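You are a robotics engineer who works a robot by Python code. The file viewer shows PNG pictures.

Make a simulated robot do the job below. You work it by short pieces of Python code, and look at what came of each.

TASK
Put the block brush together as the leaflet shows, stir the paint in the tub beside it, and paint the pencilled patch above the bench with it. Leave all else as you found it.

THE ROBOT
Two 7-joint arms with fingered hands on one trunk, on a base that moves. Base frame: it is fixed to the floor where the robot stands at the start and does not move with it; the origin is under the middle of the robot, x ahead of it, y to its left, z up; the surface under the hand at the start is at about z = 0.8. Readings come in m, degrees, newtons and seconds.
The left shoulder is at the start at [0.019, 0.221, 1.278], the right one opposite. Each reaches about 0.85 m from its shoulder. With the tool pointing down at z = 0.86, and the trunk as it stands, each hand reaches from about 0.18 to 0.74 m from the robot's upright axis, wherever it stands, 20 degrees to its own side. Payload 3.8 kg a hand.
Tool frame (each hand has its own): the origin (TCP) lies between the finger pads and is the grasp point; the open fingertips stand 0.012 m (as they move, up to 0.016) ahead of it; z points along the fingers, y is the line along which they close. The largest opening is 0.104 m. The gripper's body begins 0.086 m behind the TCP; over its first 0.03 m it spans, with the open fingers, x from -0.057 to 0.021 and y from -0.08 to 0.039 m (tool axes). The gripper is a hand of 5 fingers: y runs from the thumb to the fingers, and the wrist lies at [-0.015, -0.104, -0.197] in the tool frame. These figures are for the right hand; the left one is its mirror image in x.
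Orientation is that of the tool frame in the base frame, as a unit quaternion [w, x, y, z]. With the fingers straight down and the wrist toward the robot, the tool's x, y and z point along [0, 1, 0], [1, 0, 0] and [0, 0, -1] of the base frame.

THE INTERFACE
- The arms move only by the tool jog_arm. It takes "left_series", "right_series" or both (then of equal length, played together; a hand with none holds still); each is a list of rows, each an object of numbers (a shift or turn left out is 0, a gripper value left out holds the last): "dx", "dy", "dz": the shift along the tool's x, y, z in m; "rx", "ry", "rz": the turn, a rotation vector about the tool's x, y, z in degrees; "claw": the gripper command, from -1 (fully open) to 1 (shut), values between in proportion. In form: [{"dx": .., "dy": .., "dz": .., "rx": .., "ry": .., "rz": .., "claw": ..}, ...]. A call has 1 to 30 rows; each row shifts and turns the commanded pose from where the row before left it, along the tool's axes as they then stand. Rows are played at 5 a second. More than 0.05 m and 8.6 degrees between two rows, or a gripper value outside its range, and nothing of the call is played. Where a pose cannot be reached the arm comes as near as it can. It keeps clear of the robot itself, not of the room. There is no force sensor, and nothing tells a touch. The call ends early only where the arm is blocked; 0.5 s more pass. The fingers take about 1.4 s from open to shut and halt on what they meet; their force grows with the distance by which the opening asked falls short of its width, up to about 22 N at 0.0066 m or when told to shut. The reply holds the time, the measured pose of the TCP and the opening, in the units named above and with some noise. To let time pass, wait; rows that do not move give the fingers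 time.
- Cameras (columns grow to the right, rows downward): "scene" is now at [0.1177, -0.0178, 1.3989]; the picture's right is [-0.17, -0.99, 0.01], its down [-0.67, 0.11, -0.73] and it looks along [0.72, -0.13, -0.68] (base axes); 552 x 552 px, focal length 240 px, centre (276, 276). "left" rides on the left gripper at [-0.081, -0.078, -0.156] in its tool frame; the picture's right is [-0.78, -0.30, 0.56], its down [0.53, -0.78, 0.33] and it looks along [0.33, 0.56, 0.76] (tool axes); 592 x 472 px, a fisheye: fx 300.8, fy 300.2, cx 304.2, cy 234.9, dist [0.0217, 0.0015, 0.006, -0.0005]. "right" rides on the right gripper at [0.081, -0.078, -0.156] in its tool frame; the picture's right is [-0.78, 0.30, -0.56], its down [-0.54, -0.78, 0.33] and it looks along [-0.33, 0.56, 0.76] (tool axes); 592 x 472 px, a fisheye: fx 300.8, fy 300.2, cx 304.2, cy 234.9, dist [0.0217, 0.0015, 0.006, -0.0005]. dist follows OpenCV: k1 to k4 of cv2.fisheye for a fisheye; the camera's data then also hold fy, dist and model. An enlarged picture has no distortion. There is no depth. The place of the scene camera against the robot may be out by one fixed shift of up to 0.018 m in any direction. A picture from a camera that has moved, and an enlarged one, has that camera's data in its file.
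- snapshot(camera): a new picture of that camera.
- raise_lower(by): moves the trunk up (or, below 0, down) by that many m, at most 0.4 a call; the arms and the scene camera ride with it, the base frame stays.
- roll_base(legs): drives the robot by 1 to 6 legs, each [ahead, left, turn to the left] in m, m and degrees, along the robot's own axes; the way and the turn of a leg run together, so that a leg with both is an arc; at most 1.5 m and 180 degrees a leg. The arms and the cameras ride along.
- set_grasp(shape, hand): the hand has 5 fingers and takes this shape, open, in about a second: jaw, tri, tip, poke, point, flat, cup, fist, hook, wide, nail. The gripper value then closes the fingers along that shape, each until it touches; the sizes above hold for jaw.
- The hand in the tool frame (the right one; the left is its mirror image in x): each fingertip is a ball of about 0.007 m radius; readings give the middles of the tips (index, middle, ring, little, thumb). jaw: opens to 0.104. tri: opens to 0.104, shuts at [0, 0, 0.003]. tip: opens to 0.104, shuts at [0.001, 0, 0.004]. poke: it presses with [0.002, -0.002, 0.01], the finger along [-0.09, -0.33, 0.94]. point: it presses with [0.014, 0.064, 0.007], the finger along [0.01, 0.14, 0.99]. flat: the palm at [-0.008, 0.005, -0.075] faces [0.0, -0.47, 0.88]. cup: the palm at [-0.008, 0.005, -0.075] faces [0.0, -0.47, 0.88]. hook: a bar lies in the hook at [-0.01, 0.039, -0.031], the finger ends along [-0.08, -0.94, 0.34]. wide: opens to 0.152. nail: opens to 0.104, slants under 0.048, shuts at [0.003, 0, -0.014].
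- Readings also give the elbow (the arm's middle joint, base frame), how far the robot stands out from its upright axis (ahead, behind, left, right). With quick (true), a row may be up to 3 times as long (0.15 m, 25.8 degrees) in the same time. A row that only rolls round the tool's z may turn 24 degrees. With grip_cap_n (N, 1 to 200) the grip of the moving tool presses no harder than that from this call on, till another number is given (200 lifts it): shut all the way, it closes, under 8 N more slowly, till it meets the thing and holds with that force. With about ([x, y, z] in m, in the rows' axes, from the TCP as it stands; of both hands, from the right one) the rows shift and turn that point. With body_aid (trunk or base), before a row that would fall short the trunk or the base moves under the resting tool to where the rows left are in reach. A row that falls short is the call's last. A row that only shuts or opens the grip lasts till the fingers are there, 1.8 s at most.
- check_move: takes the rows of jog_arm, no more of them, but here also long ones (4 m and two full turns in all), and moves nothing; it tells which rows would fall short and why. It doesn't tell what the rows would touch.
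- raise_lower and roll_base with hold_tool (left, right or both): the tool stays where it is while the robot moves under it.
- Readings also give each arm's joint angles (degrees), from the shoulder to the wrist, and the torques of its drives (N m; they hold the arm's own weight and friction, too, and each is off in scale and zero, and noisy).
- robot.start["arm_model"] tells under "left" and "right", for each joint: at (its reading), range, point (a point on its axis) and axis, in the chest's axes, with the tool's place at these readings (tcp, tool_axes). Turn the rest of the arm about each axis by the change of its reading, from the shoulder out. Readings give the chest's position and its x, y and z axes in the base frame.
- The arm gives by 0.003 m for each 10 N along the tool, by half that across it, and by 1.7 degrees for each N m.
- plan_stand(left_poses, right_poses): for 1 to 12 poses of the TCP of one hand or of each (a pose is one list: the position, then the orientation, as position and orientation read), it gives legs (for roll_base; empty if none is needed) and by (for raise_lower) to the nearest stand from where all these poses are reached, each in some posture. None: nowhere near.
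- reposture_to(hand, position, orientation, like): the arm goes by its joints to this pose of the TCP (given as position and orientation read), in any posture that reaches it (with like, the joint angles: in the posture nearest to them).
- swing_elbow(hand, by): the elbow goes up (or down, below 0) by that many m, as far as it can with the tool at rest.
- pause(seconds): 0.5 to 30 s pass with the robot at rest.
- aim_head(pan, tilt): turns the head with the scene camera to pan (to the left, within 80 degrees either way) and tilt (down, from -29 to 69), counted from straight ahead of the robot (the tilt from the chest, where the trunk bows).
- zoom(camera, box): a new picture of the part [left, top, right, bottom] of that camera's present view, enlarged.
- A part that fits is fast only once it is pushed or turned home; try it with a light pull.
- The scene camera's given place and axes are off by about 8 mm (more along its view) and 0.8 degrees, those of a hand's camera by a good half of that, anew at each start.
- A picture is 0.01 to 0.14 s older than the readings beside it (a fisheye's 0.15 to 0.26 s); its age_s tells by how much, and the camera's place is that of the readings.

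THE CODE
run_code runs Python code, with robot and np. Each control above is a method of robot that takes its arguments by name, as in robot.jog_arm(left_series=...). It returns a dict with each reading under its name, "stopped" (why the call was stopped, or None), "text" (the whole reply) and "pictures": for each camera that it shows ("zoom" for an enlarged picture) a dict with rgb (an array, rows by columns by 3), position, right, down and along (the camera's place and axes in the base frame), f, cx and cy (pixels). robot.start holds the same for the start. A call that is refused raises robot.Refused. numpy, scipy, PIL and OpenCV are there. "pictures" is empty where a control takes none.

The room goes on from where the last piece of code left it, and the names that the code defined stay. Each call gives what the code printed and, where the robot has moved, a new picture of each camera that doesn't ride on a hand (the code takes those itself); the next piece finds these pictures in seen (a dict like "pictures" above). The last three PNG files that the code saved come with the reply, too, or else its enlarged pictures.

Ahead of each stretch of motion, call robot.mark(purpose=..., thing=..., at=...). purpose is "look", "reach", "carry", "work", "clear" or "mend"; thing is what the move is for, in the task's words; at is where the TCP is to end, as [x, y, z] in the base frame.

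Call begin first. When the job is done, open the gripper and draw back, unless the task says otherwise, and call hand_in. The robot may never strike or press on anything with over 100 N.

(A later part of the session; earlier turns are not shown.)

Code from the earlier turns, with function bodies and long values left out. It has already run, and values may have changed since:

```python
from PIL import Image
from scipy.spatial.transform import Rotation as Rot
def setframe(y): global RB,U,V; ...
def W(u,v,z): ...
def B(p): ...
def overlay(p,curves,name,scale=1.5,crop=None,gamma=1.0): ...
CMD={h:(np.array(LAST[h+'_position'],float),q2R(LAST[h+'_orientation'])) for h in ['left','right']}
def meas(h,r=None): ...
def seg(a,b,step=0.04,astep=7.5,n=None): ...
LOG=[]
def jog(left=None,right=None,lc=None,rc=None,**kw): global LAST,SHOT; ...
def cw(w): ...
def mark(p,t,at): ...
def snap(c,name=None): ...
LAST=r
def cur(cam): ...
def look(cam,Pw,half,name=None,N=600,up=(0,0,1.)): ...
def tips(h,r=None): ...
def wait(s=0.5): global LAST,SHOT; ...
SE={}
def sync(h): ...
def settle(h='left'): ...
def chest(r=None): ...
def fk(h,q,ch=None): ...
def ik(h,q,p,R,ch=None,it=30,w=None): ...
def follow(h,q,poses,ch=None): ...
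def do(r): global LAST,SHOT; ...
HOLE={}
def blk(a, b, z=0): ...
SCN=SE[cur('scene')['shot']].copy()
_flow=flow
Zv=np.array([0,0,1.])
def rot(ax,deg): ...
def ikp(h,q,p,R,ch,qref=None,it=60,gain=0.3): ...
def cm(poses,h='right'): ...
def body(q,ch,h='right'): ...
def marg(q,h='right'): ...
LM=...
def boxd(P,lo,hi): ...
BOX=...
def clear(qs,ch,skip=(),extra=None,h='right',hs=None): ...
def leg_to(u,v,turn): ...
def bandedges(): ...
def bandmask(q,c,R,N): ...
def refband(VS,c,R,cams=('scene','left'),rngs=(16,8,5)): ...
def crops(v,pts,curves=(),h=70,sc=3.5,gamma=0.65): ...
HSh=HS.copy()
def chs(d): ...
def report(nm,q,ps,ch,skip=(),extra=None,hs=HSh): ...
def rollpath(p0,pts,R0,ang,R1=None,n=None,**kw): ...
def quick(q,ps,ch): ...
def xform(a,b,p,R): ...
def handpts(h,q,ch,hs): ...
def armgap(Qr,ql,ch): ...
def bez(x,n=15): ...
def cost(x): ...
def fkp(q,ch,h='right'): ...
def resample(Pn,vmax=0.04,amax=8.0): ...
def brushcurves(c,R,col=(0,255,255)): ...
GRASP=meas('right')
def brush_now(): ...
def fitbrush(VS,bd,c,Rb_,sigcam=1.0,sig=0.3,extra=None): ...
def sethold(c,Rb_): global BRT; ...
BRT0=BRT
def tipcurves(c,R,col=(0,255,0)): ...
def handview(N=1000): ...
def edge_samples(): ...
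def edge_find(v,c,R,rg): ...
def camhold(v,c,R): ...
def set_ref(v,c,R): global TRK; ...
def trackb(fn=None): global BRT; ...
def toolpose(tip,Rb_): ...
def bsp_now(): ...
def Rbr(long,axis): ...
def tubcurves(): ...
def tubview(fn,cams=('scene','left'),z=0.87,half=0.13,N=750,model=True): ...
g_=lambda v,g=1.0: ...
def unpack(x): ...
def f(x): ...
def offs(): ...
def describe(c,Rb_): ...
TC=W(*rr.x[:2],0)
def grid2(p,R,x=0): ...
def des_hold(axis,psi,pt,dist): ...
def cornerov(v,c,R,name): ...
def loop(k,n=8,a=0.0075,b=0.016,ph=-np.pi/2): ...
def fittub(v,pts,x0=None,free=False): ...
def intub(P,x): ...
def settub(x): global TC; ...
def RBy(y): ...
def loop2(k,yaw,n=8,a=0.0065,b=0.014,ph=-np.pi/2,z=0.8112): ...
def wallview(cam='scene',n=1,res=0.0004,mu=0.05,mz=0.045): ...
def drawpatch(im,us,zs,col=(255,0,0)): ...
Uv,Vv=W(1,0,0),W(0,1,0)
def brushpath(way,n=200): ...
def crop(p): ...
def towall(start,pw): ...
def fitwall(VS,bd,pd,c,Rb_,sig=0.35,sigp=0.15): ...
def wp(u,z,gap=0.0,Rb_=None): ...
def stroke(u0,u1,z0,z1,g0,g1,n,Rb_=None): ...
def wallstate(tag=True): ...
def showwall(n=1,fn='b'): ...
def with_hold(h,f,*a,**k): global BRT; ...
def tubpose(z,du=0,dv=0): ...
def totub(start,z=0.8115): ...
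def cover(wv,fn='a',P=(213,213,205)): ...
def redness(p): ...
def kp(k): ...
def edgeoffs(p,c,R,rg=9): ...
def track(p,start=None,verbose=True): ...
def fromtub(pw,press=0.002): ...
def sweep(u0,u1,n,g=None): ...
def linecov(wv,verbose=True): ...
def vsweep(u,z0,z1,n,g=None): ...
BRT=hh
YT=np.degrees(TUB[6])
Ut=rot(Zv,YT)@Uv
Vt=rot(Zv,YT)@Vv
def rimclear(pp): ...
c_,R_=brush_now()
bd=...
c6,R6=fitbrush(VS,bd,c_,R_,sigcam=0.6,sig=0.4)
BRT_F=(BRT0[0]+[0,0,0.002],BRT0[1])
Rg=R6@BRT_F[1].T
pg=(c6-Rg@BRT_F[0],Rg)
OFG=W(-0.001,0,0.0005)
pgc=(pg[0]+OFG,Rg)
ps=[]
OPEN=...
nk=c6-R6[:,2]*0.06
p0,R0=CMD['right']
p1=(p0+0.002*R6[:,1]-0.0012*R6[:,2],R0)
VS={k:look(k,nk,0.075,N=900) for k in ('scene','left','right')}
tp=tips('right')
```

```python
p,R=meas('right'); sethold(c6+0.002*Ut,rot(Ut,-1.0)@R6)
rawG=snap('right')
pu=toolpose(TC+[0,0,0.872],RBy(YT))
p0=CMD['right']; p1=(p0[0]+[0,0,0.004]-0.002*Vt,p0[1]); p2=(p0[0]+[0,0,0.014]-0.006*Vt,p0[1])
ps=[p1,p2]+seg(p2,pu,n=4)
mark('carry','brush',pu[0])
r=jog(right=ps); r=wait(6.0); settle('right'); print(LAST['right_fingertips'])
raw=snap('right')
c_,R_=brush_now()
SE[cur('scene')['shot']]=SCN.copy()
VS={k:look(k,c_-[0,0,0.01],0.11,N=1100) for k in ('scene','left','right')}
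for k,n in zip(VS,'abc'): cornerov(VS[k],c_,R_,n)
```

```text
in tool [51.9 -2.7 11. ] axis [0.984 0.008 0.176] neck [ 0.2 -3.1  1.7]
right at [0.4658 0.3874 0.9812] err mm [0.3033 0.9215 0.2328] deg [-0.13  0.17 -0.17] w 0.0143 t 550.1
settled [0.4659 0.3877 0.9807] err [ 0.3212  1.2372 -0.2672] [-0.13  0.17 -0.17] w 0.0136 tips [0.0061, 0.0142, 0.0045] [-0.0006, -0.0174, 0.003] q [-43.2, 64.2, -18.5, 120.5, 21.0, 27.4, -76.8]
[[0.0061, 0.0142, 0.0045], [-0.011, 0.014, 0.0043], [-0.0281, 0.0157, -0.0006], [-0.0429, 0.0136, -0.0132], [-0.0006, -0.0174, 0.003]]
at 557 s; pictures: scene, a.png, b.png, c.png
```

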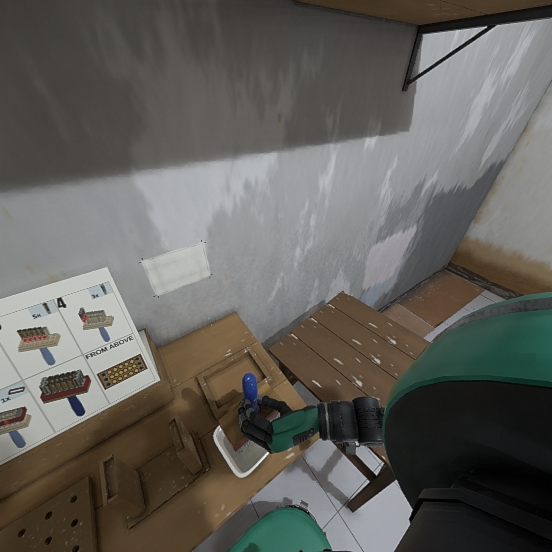

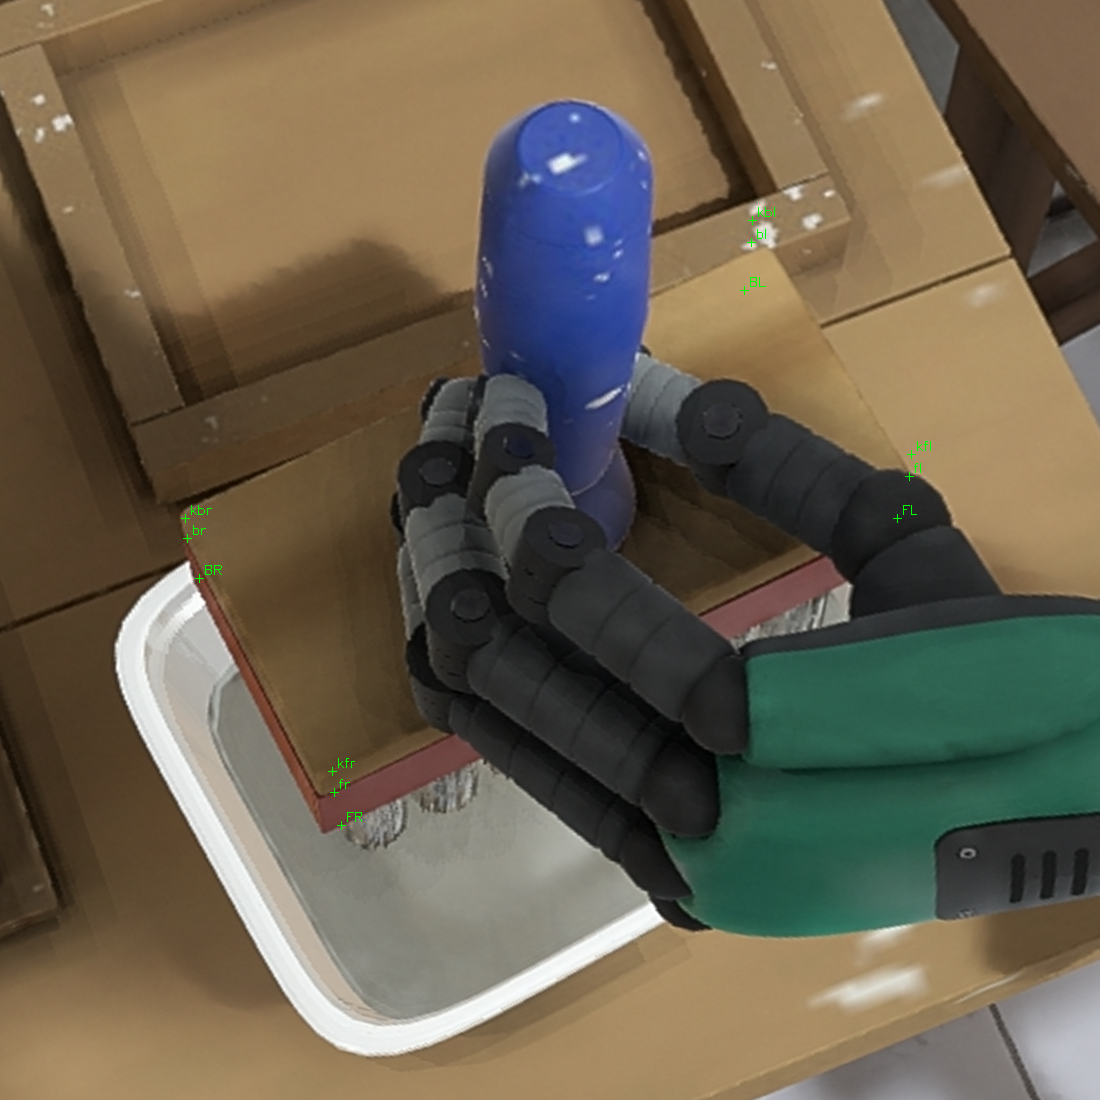

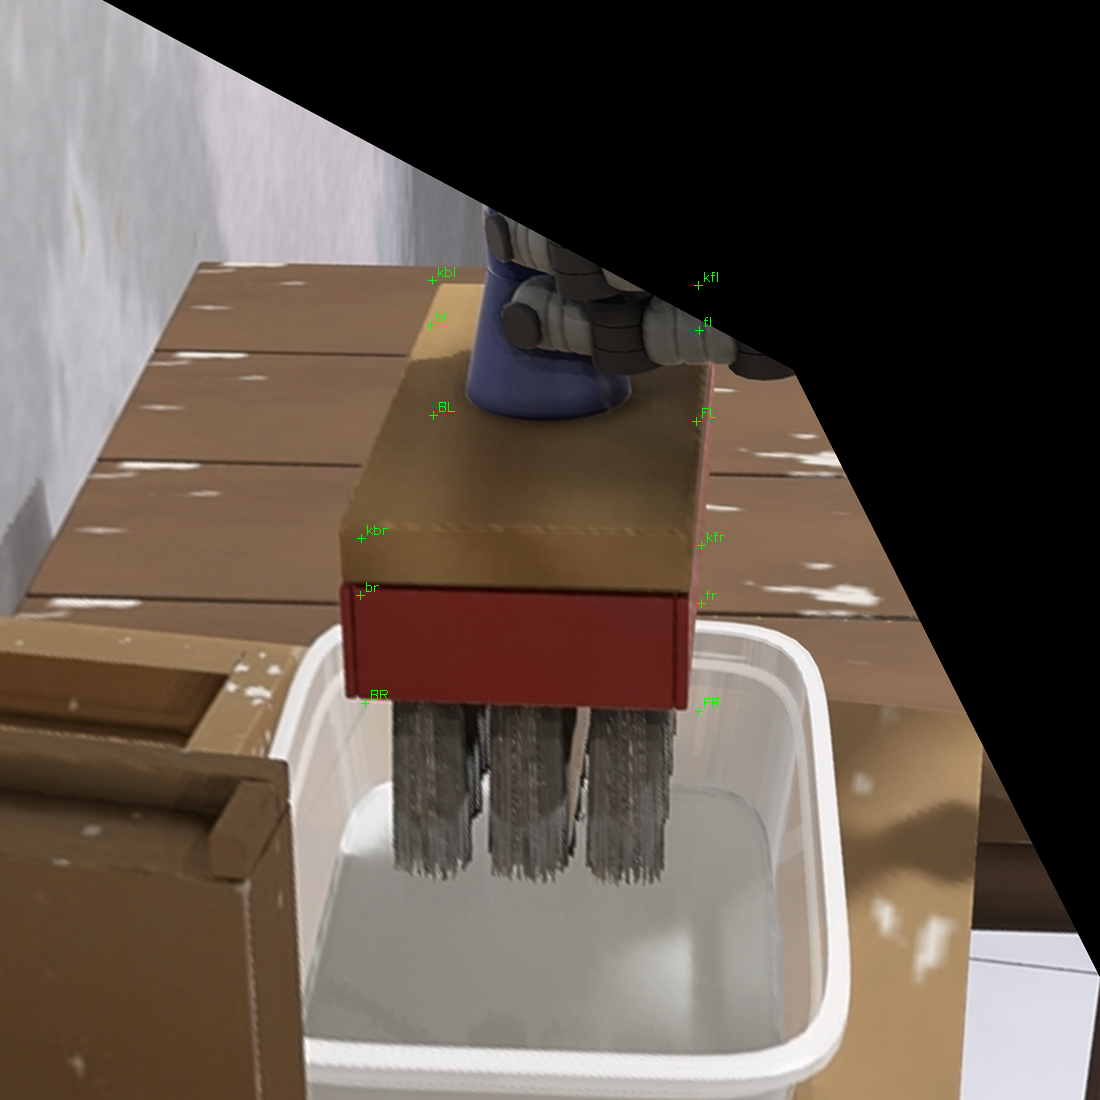

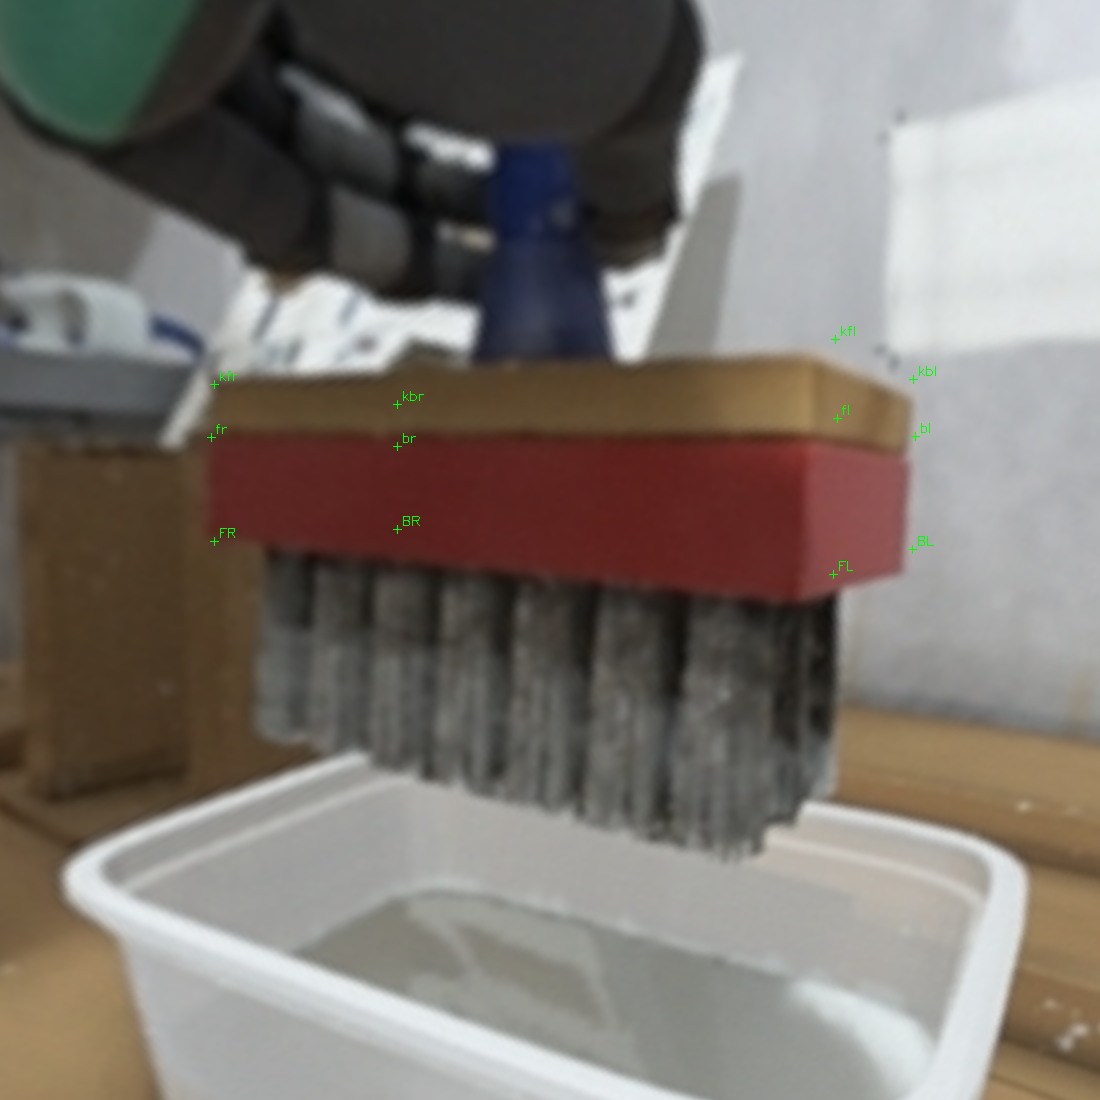

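```python
bd={'scene':{'kbr':(179,514),'fr':(318,797),'kbl':(773,249),'FR':(323,833)},
    'left':{'BR':(346,697),'FR':(687,709),'br':(340,585),'fr':(690,594),'kfr':(690,534),'kbr':(340,527),'kbl':(438,285)},
    'right':{'kfr':(210,381),'fr':(207,435),'FR':(207,538),'kfl':(810,354),'fl':(808,440),'FL':(797,602),'BL':(904,573),'bl':(910,457),'kbl':(914,397)}}
c7,R7=fitbrush(VS,bd,c_,R_,sigcam=0.6,sig=0.4)
print([B(R7[:,i]).round(3) for i in range(3)],'tip',B(c7+R7[:,2]*0.056))
sethold(c7,R7); BRT_F=BRT; print(BRT); print(BRT0)
for t in tips('right'): print((R7.T@(t-c7)*1e3).round(1))
rawF=raw
print([ (h,B(c[0]).round(3).tolist()) for h,c,m in LOG if h=='right'][-40:])
print(LAST['robot x, y, heading'],B(np.r_[LAST['robot x, y, heading'][:2],0]))
```

```text
brush [0.4665 0.3872 0.9269] moved [-1.8 -2.7 -0.8] turned [-1.07  1.56 -2.62] rms 1.08 sd [0.6  0.65 0.71 0.22 0.21 0.18]
[[-0.1  0.   0.4  0.3 -0.4 -0.2]
 [ 1.  -0.2  0.1  0.4  0.6  5.5]
 [ 0.8 -0.1  0.8  0.4  0.6 -0.1]]
[array([-0.994, -0.1  ,  0.033]), array([-0.101,  0.995, -0.017]), array([-0.031, -0.02 , -0.999])] tip [0.4648 0.3861 0.8709]
in tool [53.1 -0.3  9. ] axis [0.985 0.039 0.166] neck [ 1.3 -2.3  0.3]
(array([ 0.0531, -0.0003,  0.009 ]), array([[-0.0632, -0.1582,  0.9854],
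       [ 0.9875, -0.1526,  0.0389],
       [ 0.1443,  0.9755,  0.1658]]))
(array([ 0.0509, -0.    ,  0.0103]), array([[-0.0222, -0.1874,  0.982 ],
       [ 0.994 , -0.109 ,  0.0017],
       [ 0.1067,  0.9762,  0.1887]]))
[ 16.6   0.9 -46.5]
[ 17.5   3.4 -63.3]
[ 19.6   1.1 -80.9]
[ 16.6  -8.6 -97.7]
[-14.4   5.3 -54.5]
[('right', [0.426, 0.713, 0.822]), ('right', [0.255, 0.437, 1.066]), ('right', [0.254, 0.437, 1.042]), ('right', [0.255, 0.438, 0.99]), ('right', [0.254, 0.436, 0.984]), ('right', [0.254, 0.436, 0.973]), ('right', [0.254, 0.436, 0.968]), ('right', [0.254, 0.436, 0.979]), ('right', [0.254, 0.436, 0.975]), ('right', [0.254, 0.436, 1.051]), ('right', [0.359, 0.377, 1.051]), ('right', [0.259, 0.377, 0.918]), ('right', [0.257, 0.419, 0.918]), ('right', [0.258, 0.434, 0.917]), ('right', [0.258, 0.434, 0.917]), ('right', [0.258, 0.414, 1.067]), ('right', [0.47, 0.388, 0.992]), ('right', [0.47, 0.404, 0.912]), ('right', [0.479, 0.445, 0.913]), ('right', [0.487, 0.447, 0.916]), ('right', [0.482, 0.434, 0.917]), ('right', [0.485, 0.435, 0.917]), ('right', [0.478, 0.453, 0.994]), ('right', [0.46, 0.679, 1.088]), ('right', [0.354, 0.69, 1.093]), ('right', [0.459, 0.689, 1.093]), ('right', [0.479, 0.453, 0.917]), ('right', [0.458, 0.681, 1.092]), ('right', [0.355, 0.69, 1.093]), ('right', [0.355, 0.69, 1.093]), ('right', [0.46, 0.692, 1.093]), ('right', [0.472, 0.692, 1.093]), ('right', [0.347, 0.692, 1.091]), ('right', [0.479, 0.452, 0.975]), ('right', [0.471, 0.485, 0.903]), ('right', [0.472, 0.48, 0.904]), ('right', [0.472, 0.48, 0.901]), ('right', [0.464, 0.415, 0.916]), ('right', [0.464, 0.417, 0.917]), ('right', [0.466, 0.386, 0.981])]
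[0.1898, -0.2558, 24.7] [0.3078 0.0818 0.    ]
at 557 s; pictures: none, as the robot has not moved
```

```python
eu=HOLE['F6']-HOLE['F0']; eu/=np.linalg.norm(eu); eu[2]=0; eu/=np.linalg.norm(eu); print('eu',B(eu),B(blk(0,0)))
RS=Rbr(eu,Zv); cS=blk(0,0).copy(); cS[2]=0.9685
def sp(dz=0,du=0,dv=0): return toolpose(cS+W(du,dv,dz+0.056),RS)
print('seat',B(sp()[0]),[B(sp()[1][:,i]).round(3) for i in range(3)])
def chest_at(u,v,turn,z=None):
    cp,cR=chest(); x,y,hd=LAST['robot x, y, heading']; Rz_=rot(Zv,21.69+turn-hd); return W(u,v,0)+Rz_@(cp-[x,y,0]),Rz_@cR
def rollpath(start,end,via,n=300,r0=0.08,r1=0.92):
    """start -> end with a +180 roll about V"""
    Pp=_flow((start[0],np.eye(3)),via+[end[0]],np.eye(3),rad=0.06,vmax=0.002,v0=0.002,v1=0.002); Pp=[start[0]]+[p for p,_ in Pp]; s=np.linspace(0,1,len(Pp))
    Rrest=(rot(Vv,180)@start[1]).T@end[1]; w=Rot.from_matrix(Rrest).as_rotvec(); out=[]
    for p,x in zip(Pp,s):
        f=np.clip((x-r0)/(r1-r0),0,1); out.append((p,rot(Vv,180*f)@start[1]@Rot.from_rotvec(w*f).as_matrix()))
    return out
q0=np.array(LAST['right_joint angles']); ch2=chest(); ch1=chest_at(0.1913,-0.0085,24.8)
top=sp(dz=0.15,dv=-0.02)
path=resample(rollpath(CMD['right'],top,[W(0.46,0.39,1.06)],r0=0.1,r1=0.97),amax=8.0)
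print(len(path))
q=report('roll',q0,path,ch2,extra=bsp_now(),skip=('head',))
down=seg(top,sp(0.05),n=4)+seg(sp(0.05),sp(0),n=4)+seg(sp(0),sp(0,dv=-0.07),n=4)
report('S2',q,down,ch2,skip=('head',))
q1,e=ikp('right',q,*top,ch1,qref=q); report('S1',q1,down,ch1,skip=('head',))
for u,v,t in ((0.25,0.03,14),(0.23,0.03,10),(0.2,0.05,3),(0.22,0.0,15)):
    c_=chest_at(u,v,t); q1,e=ikp('right',q,*top,c_,qref=q); report(str((u,v,t)),q1,down,c_,skip=('head',))
print(cm(path+[])[:200] if len(path)<=30 else 'long')
```

```text
eu [1.     0.0026 0.    ] [0.2591 0.4356 0.9685]
seat [0.2615 0.4352 0.9147] [array([-0.063, -0.158,  0.985]), array([ 0.988, -0.15 ,  0.039]), array([0.142, 0.976, 0.166])]
24
roll   24 [ -8. -21. -51.  69.  63. 105.  12.] err 0.001 marg 2 body 0.070 dq 7 {'standL': 0.045, 'standR': 0.015, 'tub': 0.036}
S2     12 [ 13. -21. -64.   8. 106. 113.  58.] err 0.149 marg 2 body 0.082 dq 15 {'bench': -0.024, 'standL': 0.02, 'standR': -0.015, 'tub': -0.035, 'frame': 0.031}
S1     12 [ -9.  -8. -26.  60.  76. 106.  37.] err 0.000 marg 9 body 0.152 dq 8 {'bench': 0.022, 'standL': 0.001, 'standR': 0.013}
(0.25, 0.03, 14) 12 [  0. -19. -36.  39.  76. 111.  42.] err 0.006 marg 2 body 0.119 dq 12 {'bench': 0.019, 'standL': 0.001, 'standR': 0.007}
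(0.23, 0.03, 10) 12 [ -2. -17. -37.  43.  73. 107.  40.] err 0.000 marg 3 body 0.115 dq 10 {'bench': 0.022, 'standL': 0.001, 'standR': 0.013}
(0.2, 0.05, 3) 12 [ -7. -13. -42.  50.  71. 104.  39.] err 0.000 marg 7 body 0.102 dq 9 {'bench': 0.022, 'standL': 0.001, 'standR': 0.013}
(0.22, 0.0, 15) 12 [ -2. -14. -32.  47.  74. 106.  39.] err 0.000 marg 7 body 0.136 dq 9 {'bench': 0.022, 'standL': 0.001, 'standR': 0.013}
right hand would fall short: row 21, 22, 23, 24 (row 21: the arm would meet the robot's body; short by 0.01 m and 7.0 degrees; no clear posture reaches the last pose from here; it does with the base 0
at 557 s; pictures: scene
```

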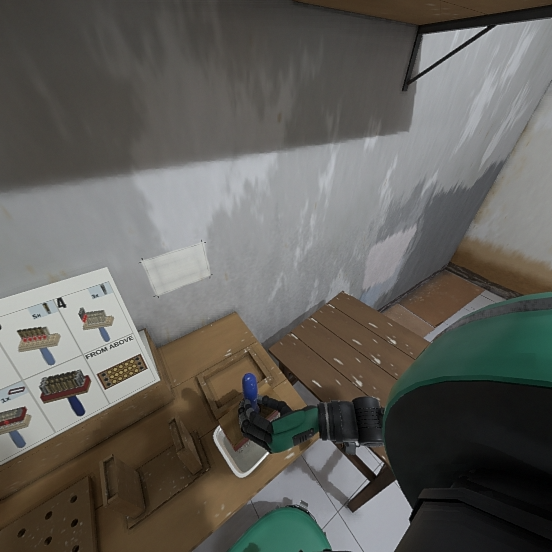

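```python
q=q0.copy(); Q=[]; ql=np.array(LAST['left_joint angles'])
for s in np.linspace(0,1,11)[1:]:
    c_=chest_at(0.3078+(0.1913-0.3078)*s,0.0818+(-0.0085-0.0818)*s,3+21.8*s); q,e=ik('right',q,*CMD['right'],c_); ql,el=ik('left',ql,*meas('left'),c_)
    print(q.round(0),'%.4f marg %.0f body %.3f'%(e,marg(q),body(q,c_)),clear([q],c_,hs=HSh),'left %.4f'%el)
qS1=q
top=sp(dz=0.155,dv=-0.012)
path=resample(rollpath(CMD['right'],top,[W(0.455,0.39,1.07)],r0=0.12,r1=0.95),amax=8.0); print(len(path))
q=report('roll',qS1,path,ch1,extra=bsp_now(),skip=('head',))
down=seg(top,sp(0.05),n=4)+seg(sp(0.05),sp(0),n=4)+seg(sp(0),sp(0,dv=-0.07),n=4)
report('down',q,down,ch1,skip=('head',))
lg=leg_to(0.1913,-0.0085,24.8); print(lg,LAST['stands out'])
for p_,Rt in path[::3]:
    cc=p_+Rt@BRT[0]; RR=Rt@BRT[1]; print(B(cc+RR[:,2]*0.056).round(3),B(RR[:,2]).round(2))
```

```text
[-48.  65. -14. 120.  23.  30. -78.] 0.0000 marg 18 body 0.301 {} left 0.0000
[-53.  66.  -9. 119.  26.  32. -78.] 0.0000 marg 13 body 0.301 {} left 0.0000
[-58.  66.  -4. 118.  28.  35. -79.] 0.0000 marg 8 body 0.301 {} left 0.0000
[-64.  67.   1. 117.  29.  37. -79.] 0.0000 marg 2 body 0.301 {} left 0.0000
[-64.  60.   8. 116.  20.  38. -70.] 0.0336 marg 2 body 0.297 {'tub': 0.079} left 0.0000
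[-64.  50.  14. 114.   3.  38. -56.] 0.0332 marg 2 body 0.288 {'tub': 0.079} left 0.0000
[-64.  41.  19. 113. -10.  41. -44.] 0.0216 marg 2 body 0.279 {} left 0.0000
[-64.  35.  23. 111. -18.  44. -37.] 0.0106 marg 2 body 0.272 {} left 0.0000
[-64.  30.  27. 109. -22.  47. -33.] 0.0043 marg 2 body 0.267 {} left 0.0000
[-64.  27.  30. 107. -24.  50. -31.] 0.0018 marg 2 body 0.263 {} left 0.0000
24
roll   24 [-20. -21. -12.  98.  55.  81.  15.] err 0.002 marg 2 body 0.104 dq 10 {'standL': 0.047, 'standR': 0.023, 'tub': 0.042}
down   12 [-12. -19.  -7.  60.  57.  96.  41.] err 0.000 marg 3 body 0.110 dq 8 {'bench': 0.022, 'standL': 0.001, 'standR': 0.013}
[-0.060031120539203744, 0.13564220445407346, 21.790000000000003] [0.41, 0.373, 0.579, 0.559]
[0.458 0.386 0.905] [-0.05 -0.02 -1.  ]
[0.408 0.388 0.944] [-0.45 -0.02 -0.89]
[0.354 0.392 0.989] [-0.76 -0.01 -0.66]
[0.303 0.398 1.035] [-0.96 -0.01 -0.29]
[0.268 0.403 1.081] [-0.99 -0.01  0.12]
[0.252 0.408 1.124] [-0.86 -0.01  0.51]
[0.252 0.413 1.156] [-0.6 -0.   0.8]
[0.264 0.418 1.176] [-0.23 -0.    0.97]
at 557 s; pictures: none, as the robot has not moved
```

```python
def carry(pose,cha,chb):
    Rr=chb[1]@cha[1].T; return chb[0]+Rr@(pose[0]-cha[0]),Rr@pose[1]
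top=sp(dz=0.16,dv=-0.015)
top2=carry(top,ch1,ch2); print(B(top2[0]),[B(top2[1][:,i]).round(2) for i in range(3)])
path=resample(rollpath(CMD['right'],top2,[W(0.50,0.40,1.05)],r0=0.10,r1=0.98),amax=8.0); print(len(path))
q=report('roll',q0,path,ch2,extra=bsp_now(),skip=('head',))
for s in np.linspace(0,1,6):
    c_=chest_at(0.3078+(0.1913-0.3078)*s,0.0818+(-0.0085-0.0818)*s,3+21.8*s); print(B(fk('right',q,c_)[0]).round(3),clear([q],c_,skip=('head',),hs=HSh,extra=bsp_now()))
down=seg(top,sp(0.05),n=4)+seg(sp(0.05),sp(0),n=4)+seg(sp(0),sp(0,dv=-0.07),n=4)
report('down',q,down,ch1,skip=('head',))
for p_,Rt in path[::3]:
    cc=p_+Rt@BRT[0]; RR=Rt@BRT[1]; print(B(cc+RR[:,2]*0.056).round(3),B(RR[:,2]).round(2))
print(cm(path)[:300])
```

```text
[0.5321 0.4539 1.0747] [array([-0.12, -0.12,  0.99]), array([ 0.86, -0.51,  0.04]), array([0.49, 0.85, 0.17])]
24
roll   24 [-11.   3. -32.  99.  78. 103.   5.] err 0.000 marg 7 body 0.193 dq 9 {'bench': 0.026, 'standR': 0.036, 'tub': -0.006}
[0.532 0.454 1.075] {'standR': 0.045}
[0.48  0.452 1.075] {'standR': 0.055}
[0.427 0.447 1.075] {'standL': 0.079, 'standR': 0.055}
[0.372 0.441 1.075] {'standR': 0.043}
[0.317 0.432 1.075] {'standL': 0.077, 'standR': 0.028}
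[0.261 0.42  1.075] {'standL': 0.05, 'standR': 0.053}
down   12 [ -7.  -5. -31.  60.  82. 109.  36.] err 0.000 marg 6 body 0.162 dq 8 {'bench': 0.022, 'standL': 0.001, 'standR': 0.013}
[0.462 0.388 0.888] [-0.12 -0.02 -0.99]
[0.428 0.391 0.915] [-0.5  -0.02 -0.87]
[0.402 0.395 0.956] [-0.8  -0.01 -0.61]
[0.389 0.4   1.008] [-0.97 -0.01 -0.25]
[0.394 0.409 1.063] [-0.99 -0.01  0.15]
[0.416 0.419 1.113] [-0.86 -0.01  0.52]
[0.447 0.431 1.148] [-0.63 -0.    0.78]
[0.493 0.444 1.175] [-0.27 -0.    0.96]
every row is in reach
right fingertips at the last pose, as now bent (base frame): [[0.62, -0.342, 1.081], [0.623, -0.343, 1.065], [0.621, -0.344, 1.047], [0.611, -0.342, 1.03], [0.625, -0.311, 1.074]]
at 557 s; pictures: scene
```

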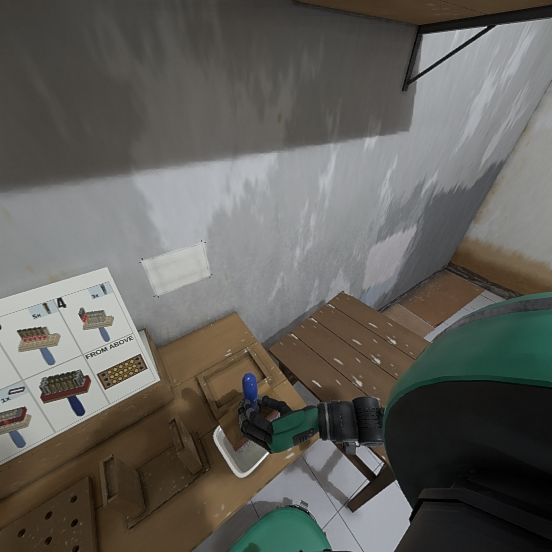

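```python
def rollpath2(start,end,n=400):
    Rrest=(rot(Vv,180)@start[1]).T@end[1]; w=Rot.from_matrix(Rrest).as_rotvec(); out=[]
    sm=lambda x: (lambda t: t*t*(3-2*t))(np.clip(x,0,1))
    for x in np.linspace(0,1,n):
        f=np.clip((x-0.05)/0.95,0,1); f=f if f>0.1 else f*f/0.2+0.05 if x>0.05 else x
        d=end[0]-start[0]; db=B(d)
        p=start[0]+W(db[0]*sm(x/0.5),db[1]*sm((x-0.35)/0.65),db[2]*np.sin(np.pi/2*np.clip(x/0.33,0,1))+0.012*np.sin(np.pi*x))
        out.append((p,rot(Vv,180*f)@start[1]@Rot.from_rotvec(w*f).as_matrix()))
    return out
path=resample(rollpath2(CMD['right'],top2),amax=7.6,vmax=0.025); print(len(path))
q=report('roll',q0,path,ch2,extra=bsp_now(),skip=('head',)); cl=clear([x for x,e in follow('right',q0,path,ch2)],ch2,('head',),bsp_now(),hs=HSh)
report('roll',q0,path,ch2,skip=('head',))
for p_,Rt in path[::3]:
    cc=p_+Rt@BRT[0]; RR=Rt@BRT[1]; print(B(p_).round(3),B(cc+RR[:,2]*0.056).round(3),B(RR[:,2]).round(2))
t=cm(path); print(t[:60])
if t.startswith('every row') and min(cl.values())>0.003 and len(path)<=30:
    wait(4.0)
    mark('carry','brush',sp(0)[0])
    r=jog(right=path); settle('right'); print(LAST['right_fingertips'])
    raw=snap('right'); Image.fromarray(np.concatenate([rawF['rgb'],raw['rgb']],1)).save('a.png')
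    c_,R_=brush_now(); SE[cur('scene')['shot']]=SCN.copy(); v=look('scene',c_,0.16,N=900); overlay(v,brushcurves(c_,R_),'b',scale=1)
```

```text
25
roll   25 [-12.   2. -31.  99.  77. 102.   5.] err 0.000 marg 10 body 0.190 dq 8 {'bench': 0.058, 'standR': 0.033, 'tub': 0.012}
roll   25 [-12.   2. -31.  99.  77. 102.   5.] err 0.000 marg 10 body 0.190 dq 8 {'bench': 0.058, 'standR': 0.033, 'tub': 0.012}
[0.467 0.386 1.   ] [0.452 0.385 0.891] [-0.15 -0.02 -0.99]
[0.485 0.386 1.058] [0.439 0.385 0.959] [-0.44 -0.02 -0.9 ]
[0.508 0.386 1.083] [0.428 0.386 1.008] [-0.75 -0.01 -0.67]
[0.527 0.388 1.086] [0.425 0.388 1.046] [-0.94 -0.01 -0.34]
[0.532 0.399 1.087] [0.422 0.399 1.088] [-1.   -0.01  0.03]
[0.532 0.416 1.085] [0.431 0.416 1.128] [-0.91 -0.01  0.41]
[0.532 0.434 1.083] [0.455 0.435 1.161] [-0.69 -0.01  0.72]
[0.532 0.448 1.079] [0.489 0.449 1.18 ] [-0.38 -0.    0.93]
[0.532 0.454 1.075] [0.53  0.455 1.185] [ 0. -0.  1.]
every row is in reach
right fingertips at the last pose, as 
right at [0.5327 0.4546 1.0741] err mm [ 0.6043  0.7233 -0.6397] deg [-0.08  0.25 -0.07] w 0.0131 t 566.5
settled [0.5326 0.4549 1.0744] err [ 0.4924  0.9831 -0.3397] [-0.11  0.18 -0.15] w 0.0131 tips [0.006, 0.0127, 0.0045] [0.0, -0.0194, 0.0034] q [-12.5, 1.2, -29.6, 98.9, 76.4, 100.4, 5.2]
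[[0.006, 0.0127, 0.0045], [-0.0115, 0.0132, 0.004], [-0.0278, 0.014, 0.0006], [-0.0433, 0.0115, -0.0117], [0.0, -0.0194, 0.0034]]
at 567 s; pictures: scene, a.png, b.png
```

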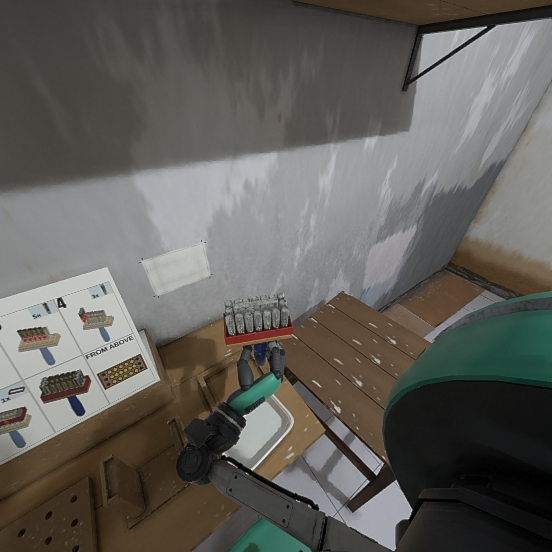

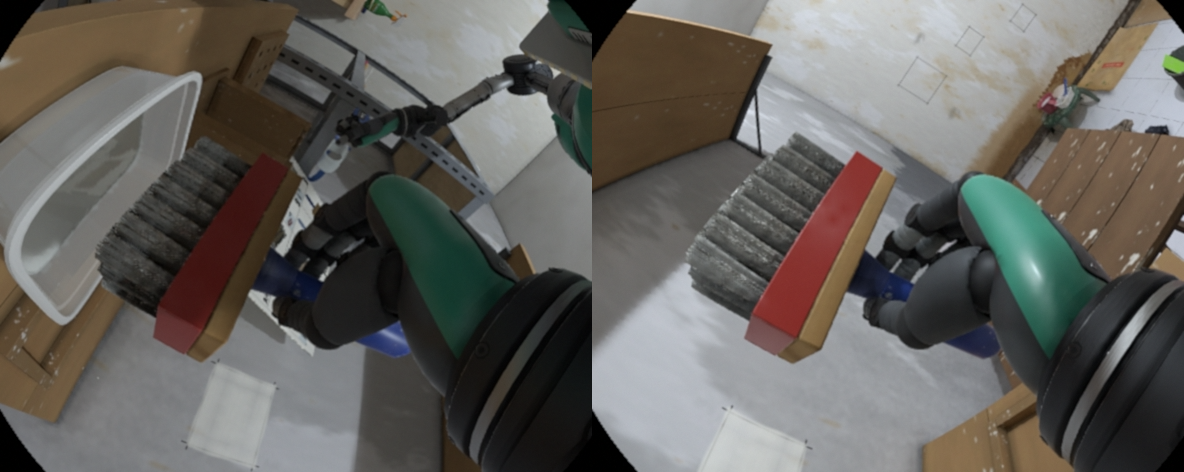

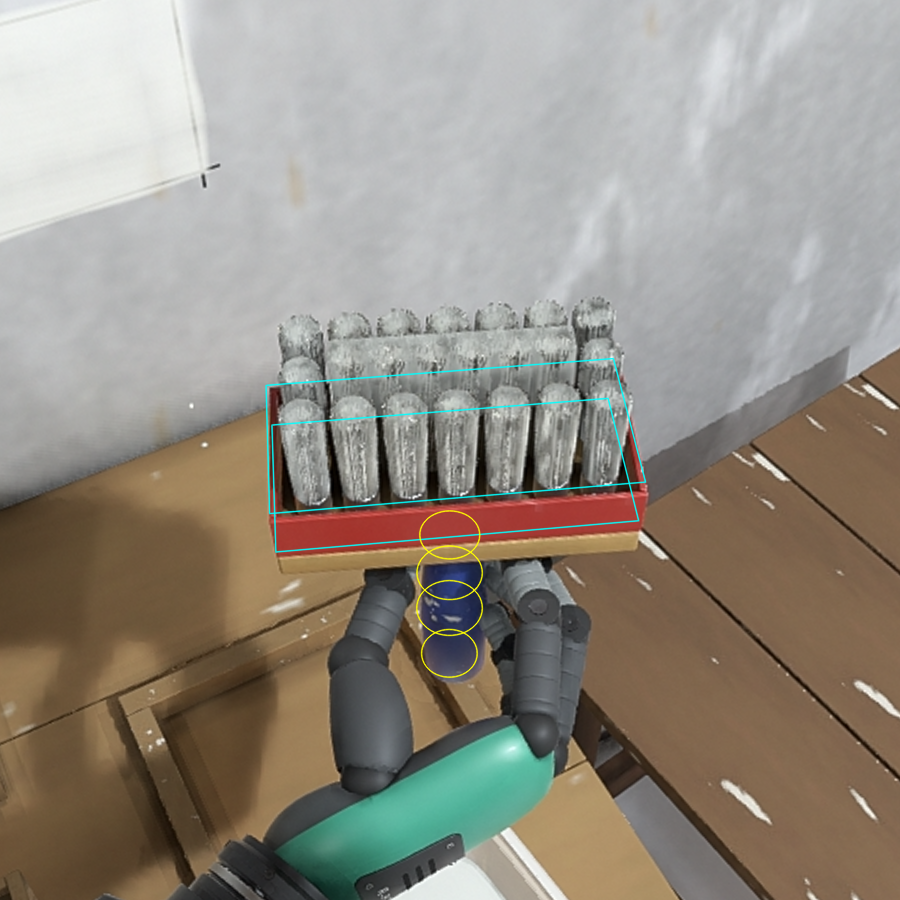

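```python
mark('carry','brush',sp(0)[0])
lg=leg_to(0.1913,-0.0085,24.8)
r=do(robot.roll_base(legs=[lg],hold_tool='left')); wait(); sync('left'); sync('right')
print(LAST['robot x, y, heading'],B(np.r_[LAST['robot x, y, heading'][:2],0]),B(meas('right')[0]),B(meas('left')[0]),LAST['right_joint angles'],LAST['right_fingertips'])
c_,R_=brush_now(); print(B(c_),[B(R_[:,i]).round(3) for i in range(3)])
def standcurves():
    cs=[]
    for (u0,u1) in ((0.189,0.2107),(0.3103,0.332)): cs.append((np.array([W(u0,0.400,0.953),W(u1,0.400,0.945),W(u1,0.472,0.945),W(u0,0.472,0.953),W(u0,0.400,0.953)]),(255,0,0)))
    return cs
SE[cur('scene')['shot']]=SCN.copy()
VS={'scene':look('scene',W(0.26,0.43,1.04),0.15,N=1100),'left':look('left',W(0.26,0.43,0.97),0.15,N=1100),'right':look('right',c_-[0,0,0.06],0.15,N=1100)}
for k,n in zip(VS,'abc'): overlay(VS[k],brushcurves(c_,R_)+standcurves(),n,scale=1)
print([k for k in LM])
```

```text
[0.0676, -0.1821, 46.5] [ 0.1942 -0.0045  0.    ] [0.2629 0.4198 1.075 ] [0.0148 0.4189 0.9698] [-12.6, 1.3, -29.6, 98.9, 76.4, 100.4, 5.2] [[0.006, 0.0127, 0.0045], [-0.0115, 0.0132, 0.004], [-0.0278, 0.014, 0.0006], [-0.0436, 0.0109, -0.0123], [-0.0001, -0.017, 0.0026]]
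[0.2604 0.4203 1.1288] [array([1.   , 0.003, 0.001]), array([-0.003,  1.   , -0.002]), array([-0.001,  0.002,  1.   ])]
['patch', 'frame']
at 571 s; pictures: scene, a.png, b.png, c.png
```

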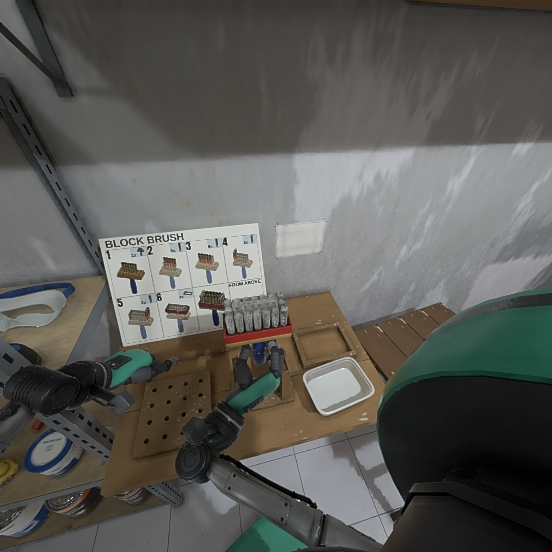

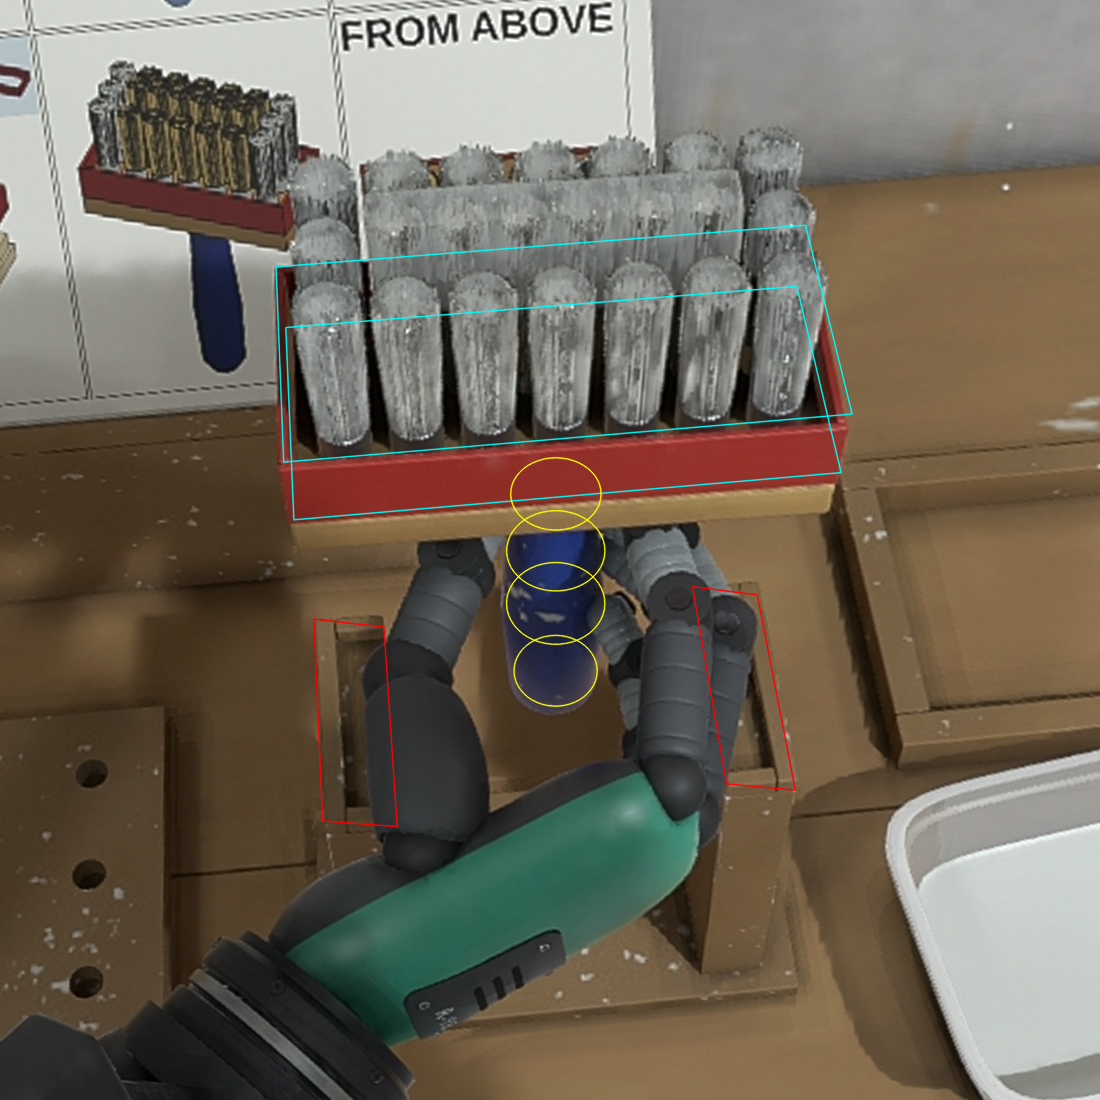

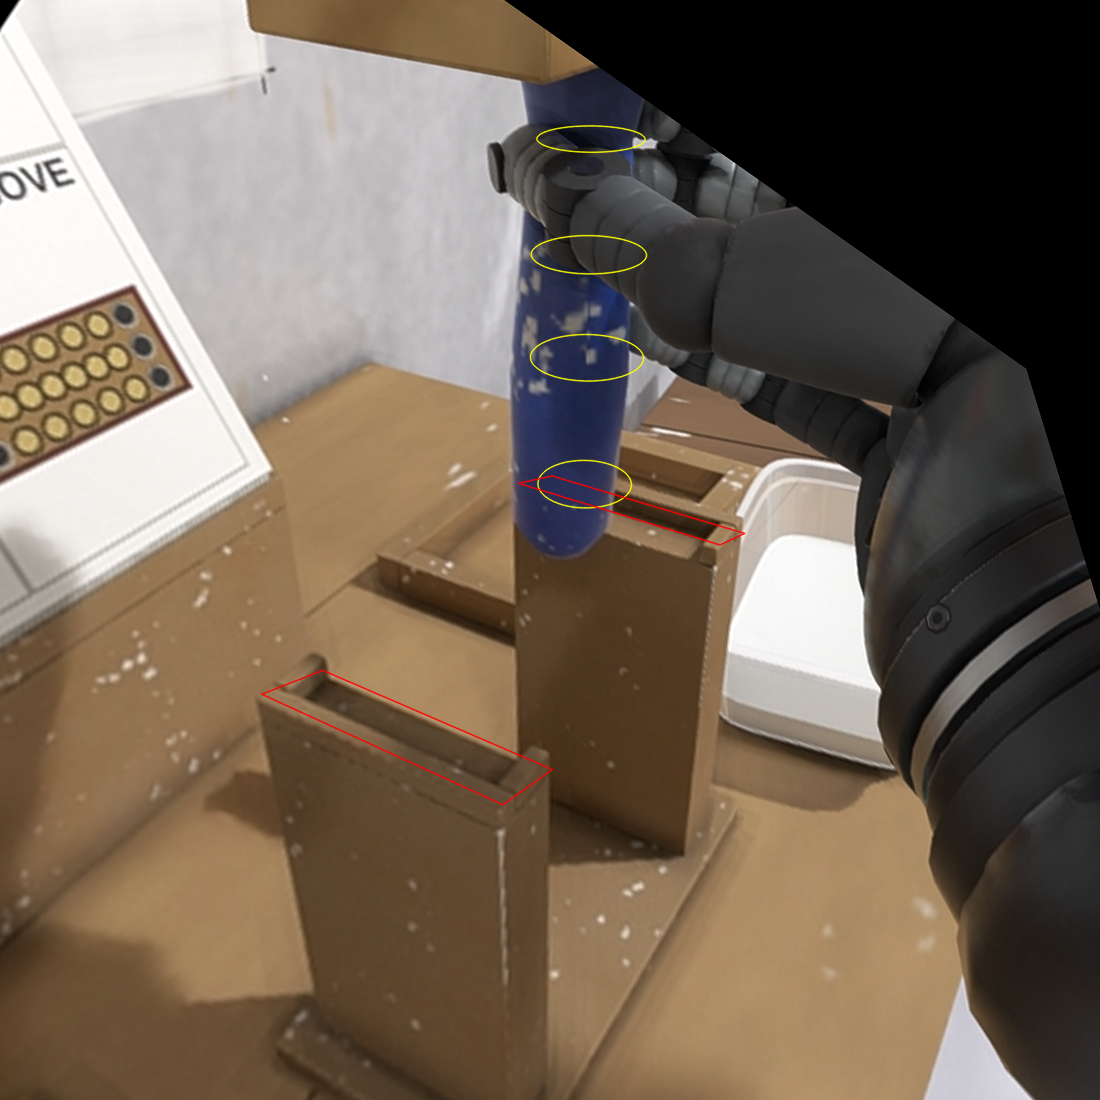

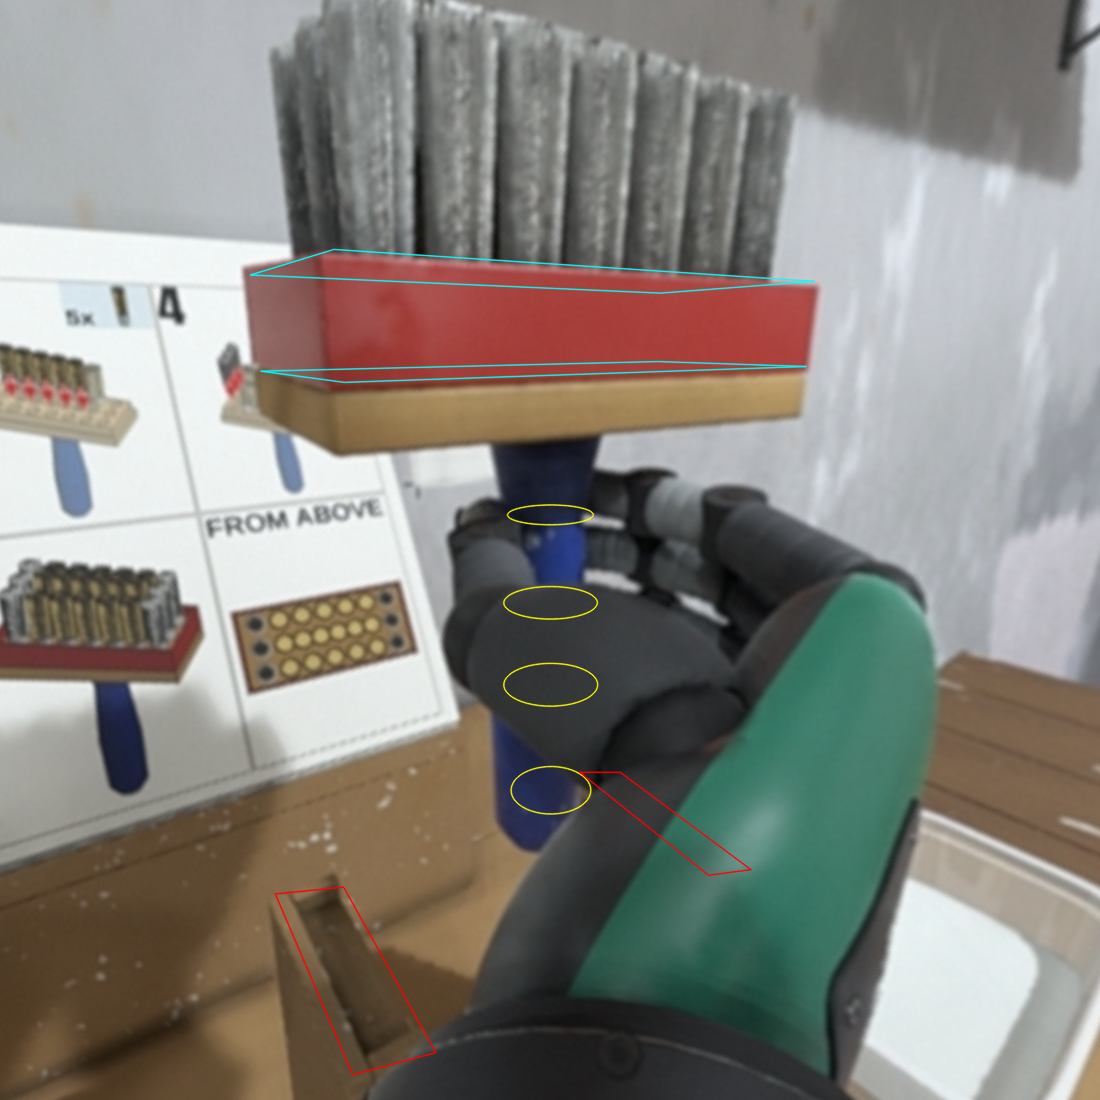

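```python
def sclear(pose,hs=HSh):
    P=(pose[0]+hs[:,:3]@pose[1].T)@RB; return [((boxd(P,np.array(BOX[k][0]),np.array(BOX[k][1]))-hs[:,3])*1e3).round(0).astype(int) for k in ('standL','standR')]
print('pick   ',*sclear(GRASP),sep='\n')
for dz,dv in ((0,0),(0.012,0),(0.03,0),(0.03,-0.005),(0.06,-0.01),(0.09,-0.012)):
    print(dz,dv,*sclear(sp(dz,dv=dv)),sep='\n')
print('open',*sclear(sp(0,dv=-0.02)),sep='\n')
vs=look('left',W(0.2,0.436,0.95),0.055,'a',N=900); vs2=look('scene',W(0.26,0.436,0.95),0.085,'b',N=1100)
```

```text
pick   
[ 65  65  64  13  67  67   2  61  54  36  41  41  69 105 114 118]
[ 18  18  19  68  14  14  81  39  37  86  80  99 135 179 181 188]
0
0
[ 67  69  67  16  68  69   1  61  56  34  41  39  67 102 110 115]
[ 16  14  16  65  14  13  80  40  37  86  80  99 135 179 182 189]
0.012
0
[ 67  69  67  16  68  69   1  61  56  34  41  39  67 102 111 115]
[ 16  14  16  65  14  13  80  40  37  86  80  99 135 179 184 189]
0.03
0
[ 67  69  67  16  68  69   1  61  56  34  41  39  67 102 116 115]
[ 16  14  16  65  14  13  80  40  37  86  80  99 135 179 187 189]
0.03
-0.005
[ 67  69  67  16  68  70   5  64  58  39  46  44  72 107 121 120]
[ 16  14  16  65  15  14  81  44  41  89  83 102 138 182 190 192]
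0.06
-0.01
[ 72  69  67  23  72  71  14  68  61  45  50  49  76 112 137 130]
[ 29  14  16  68  26  17  83  50  45  92  86 105 141 185 201 199]
0.09
-0.012
[ 87  72  67  47  86  71  39  79  63  58  52  52  79 114 154 143]
[ 55  25  17  81  51  18  92  63  46 100  88 107 143 187 214 208]
open
[ 67  69  67  16  71  73  19  74  68  54  60  59  86 121 129 134]
[ 16  14  16  65  23  24  84  57  53  97  93 112 148 192 195 201]
at 571 s; pictures: a.png, b.png
```

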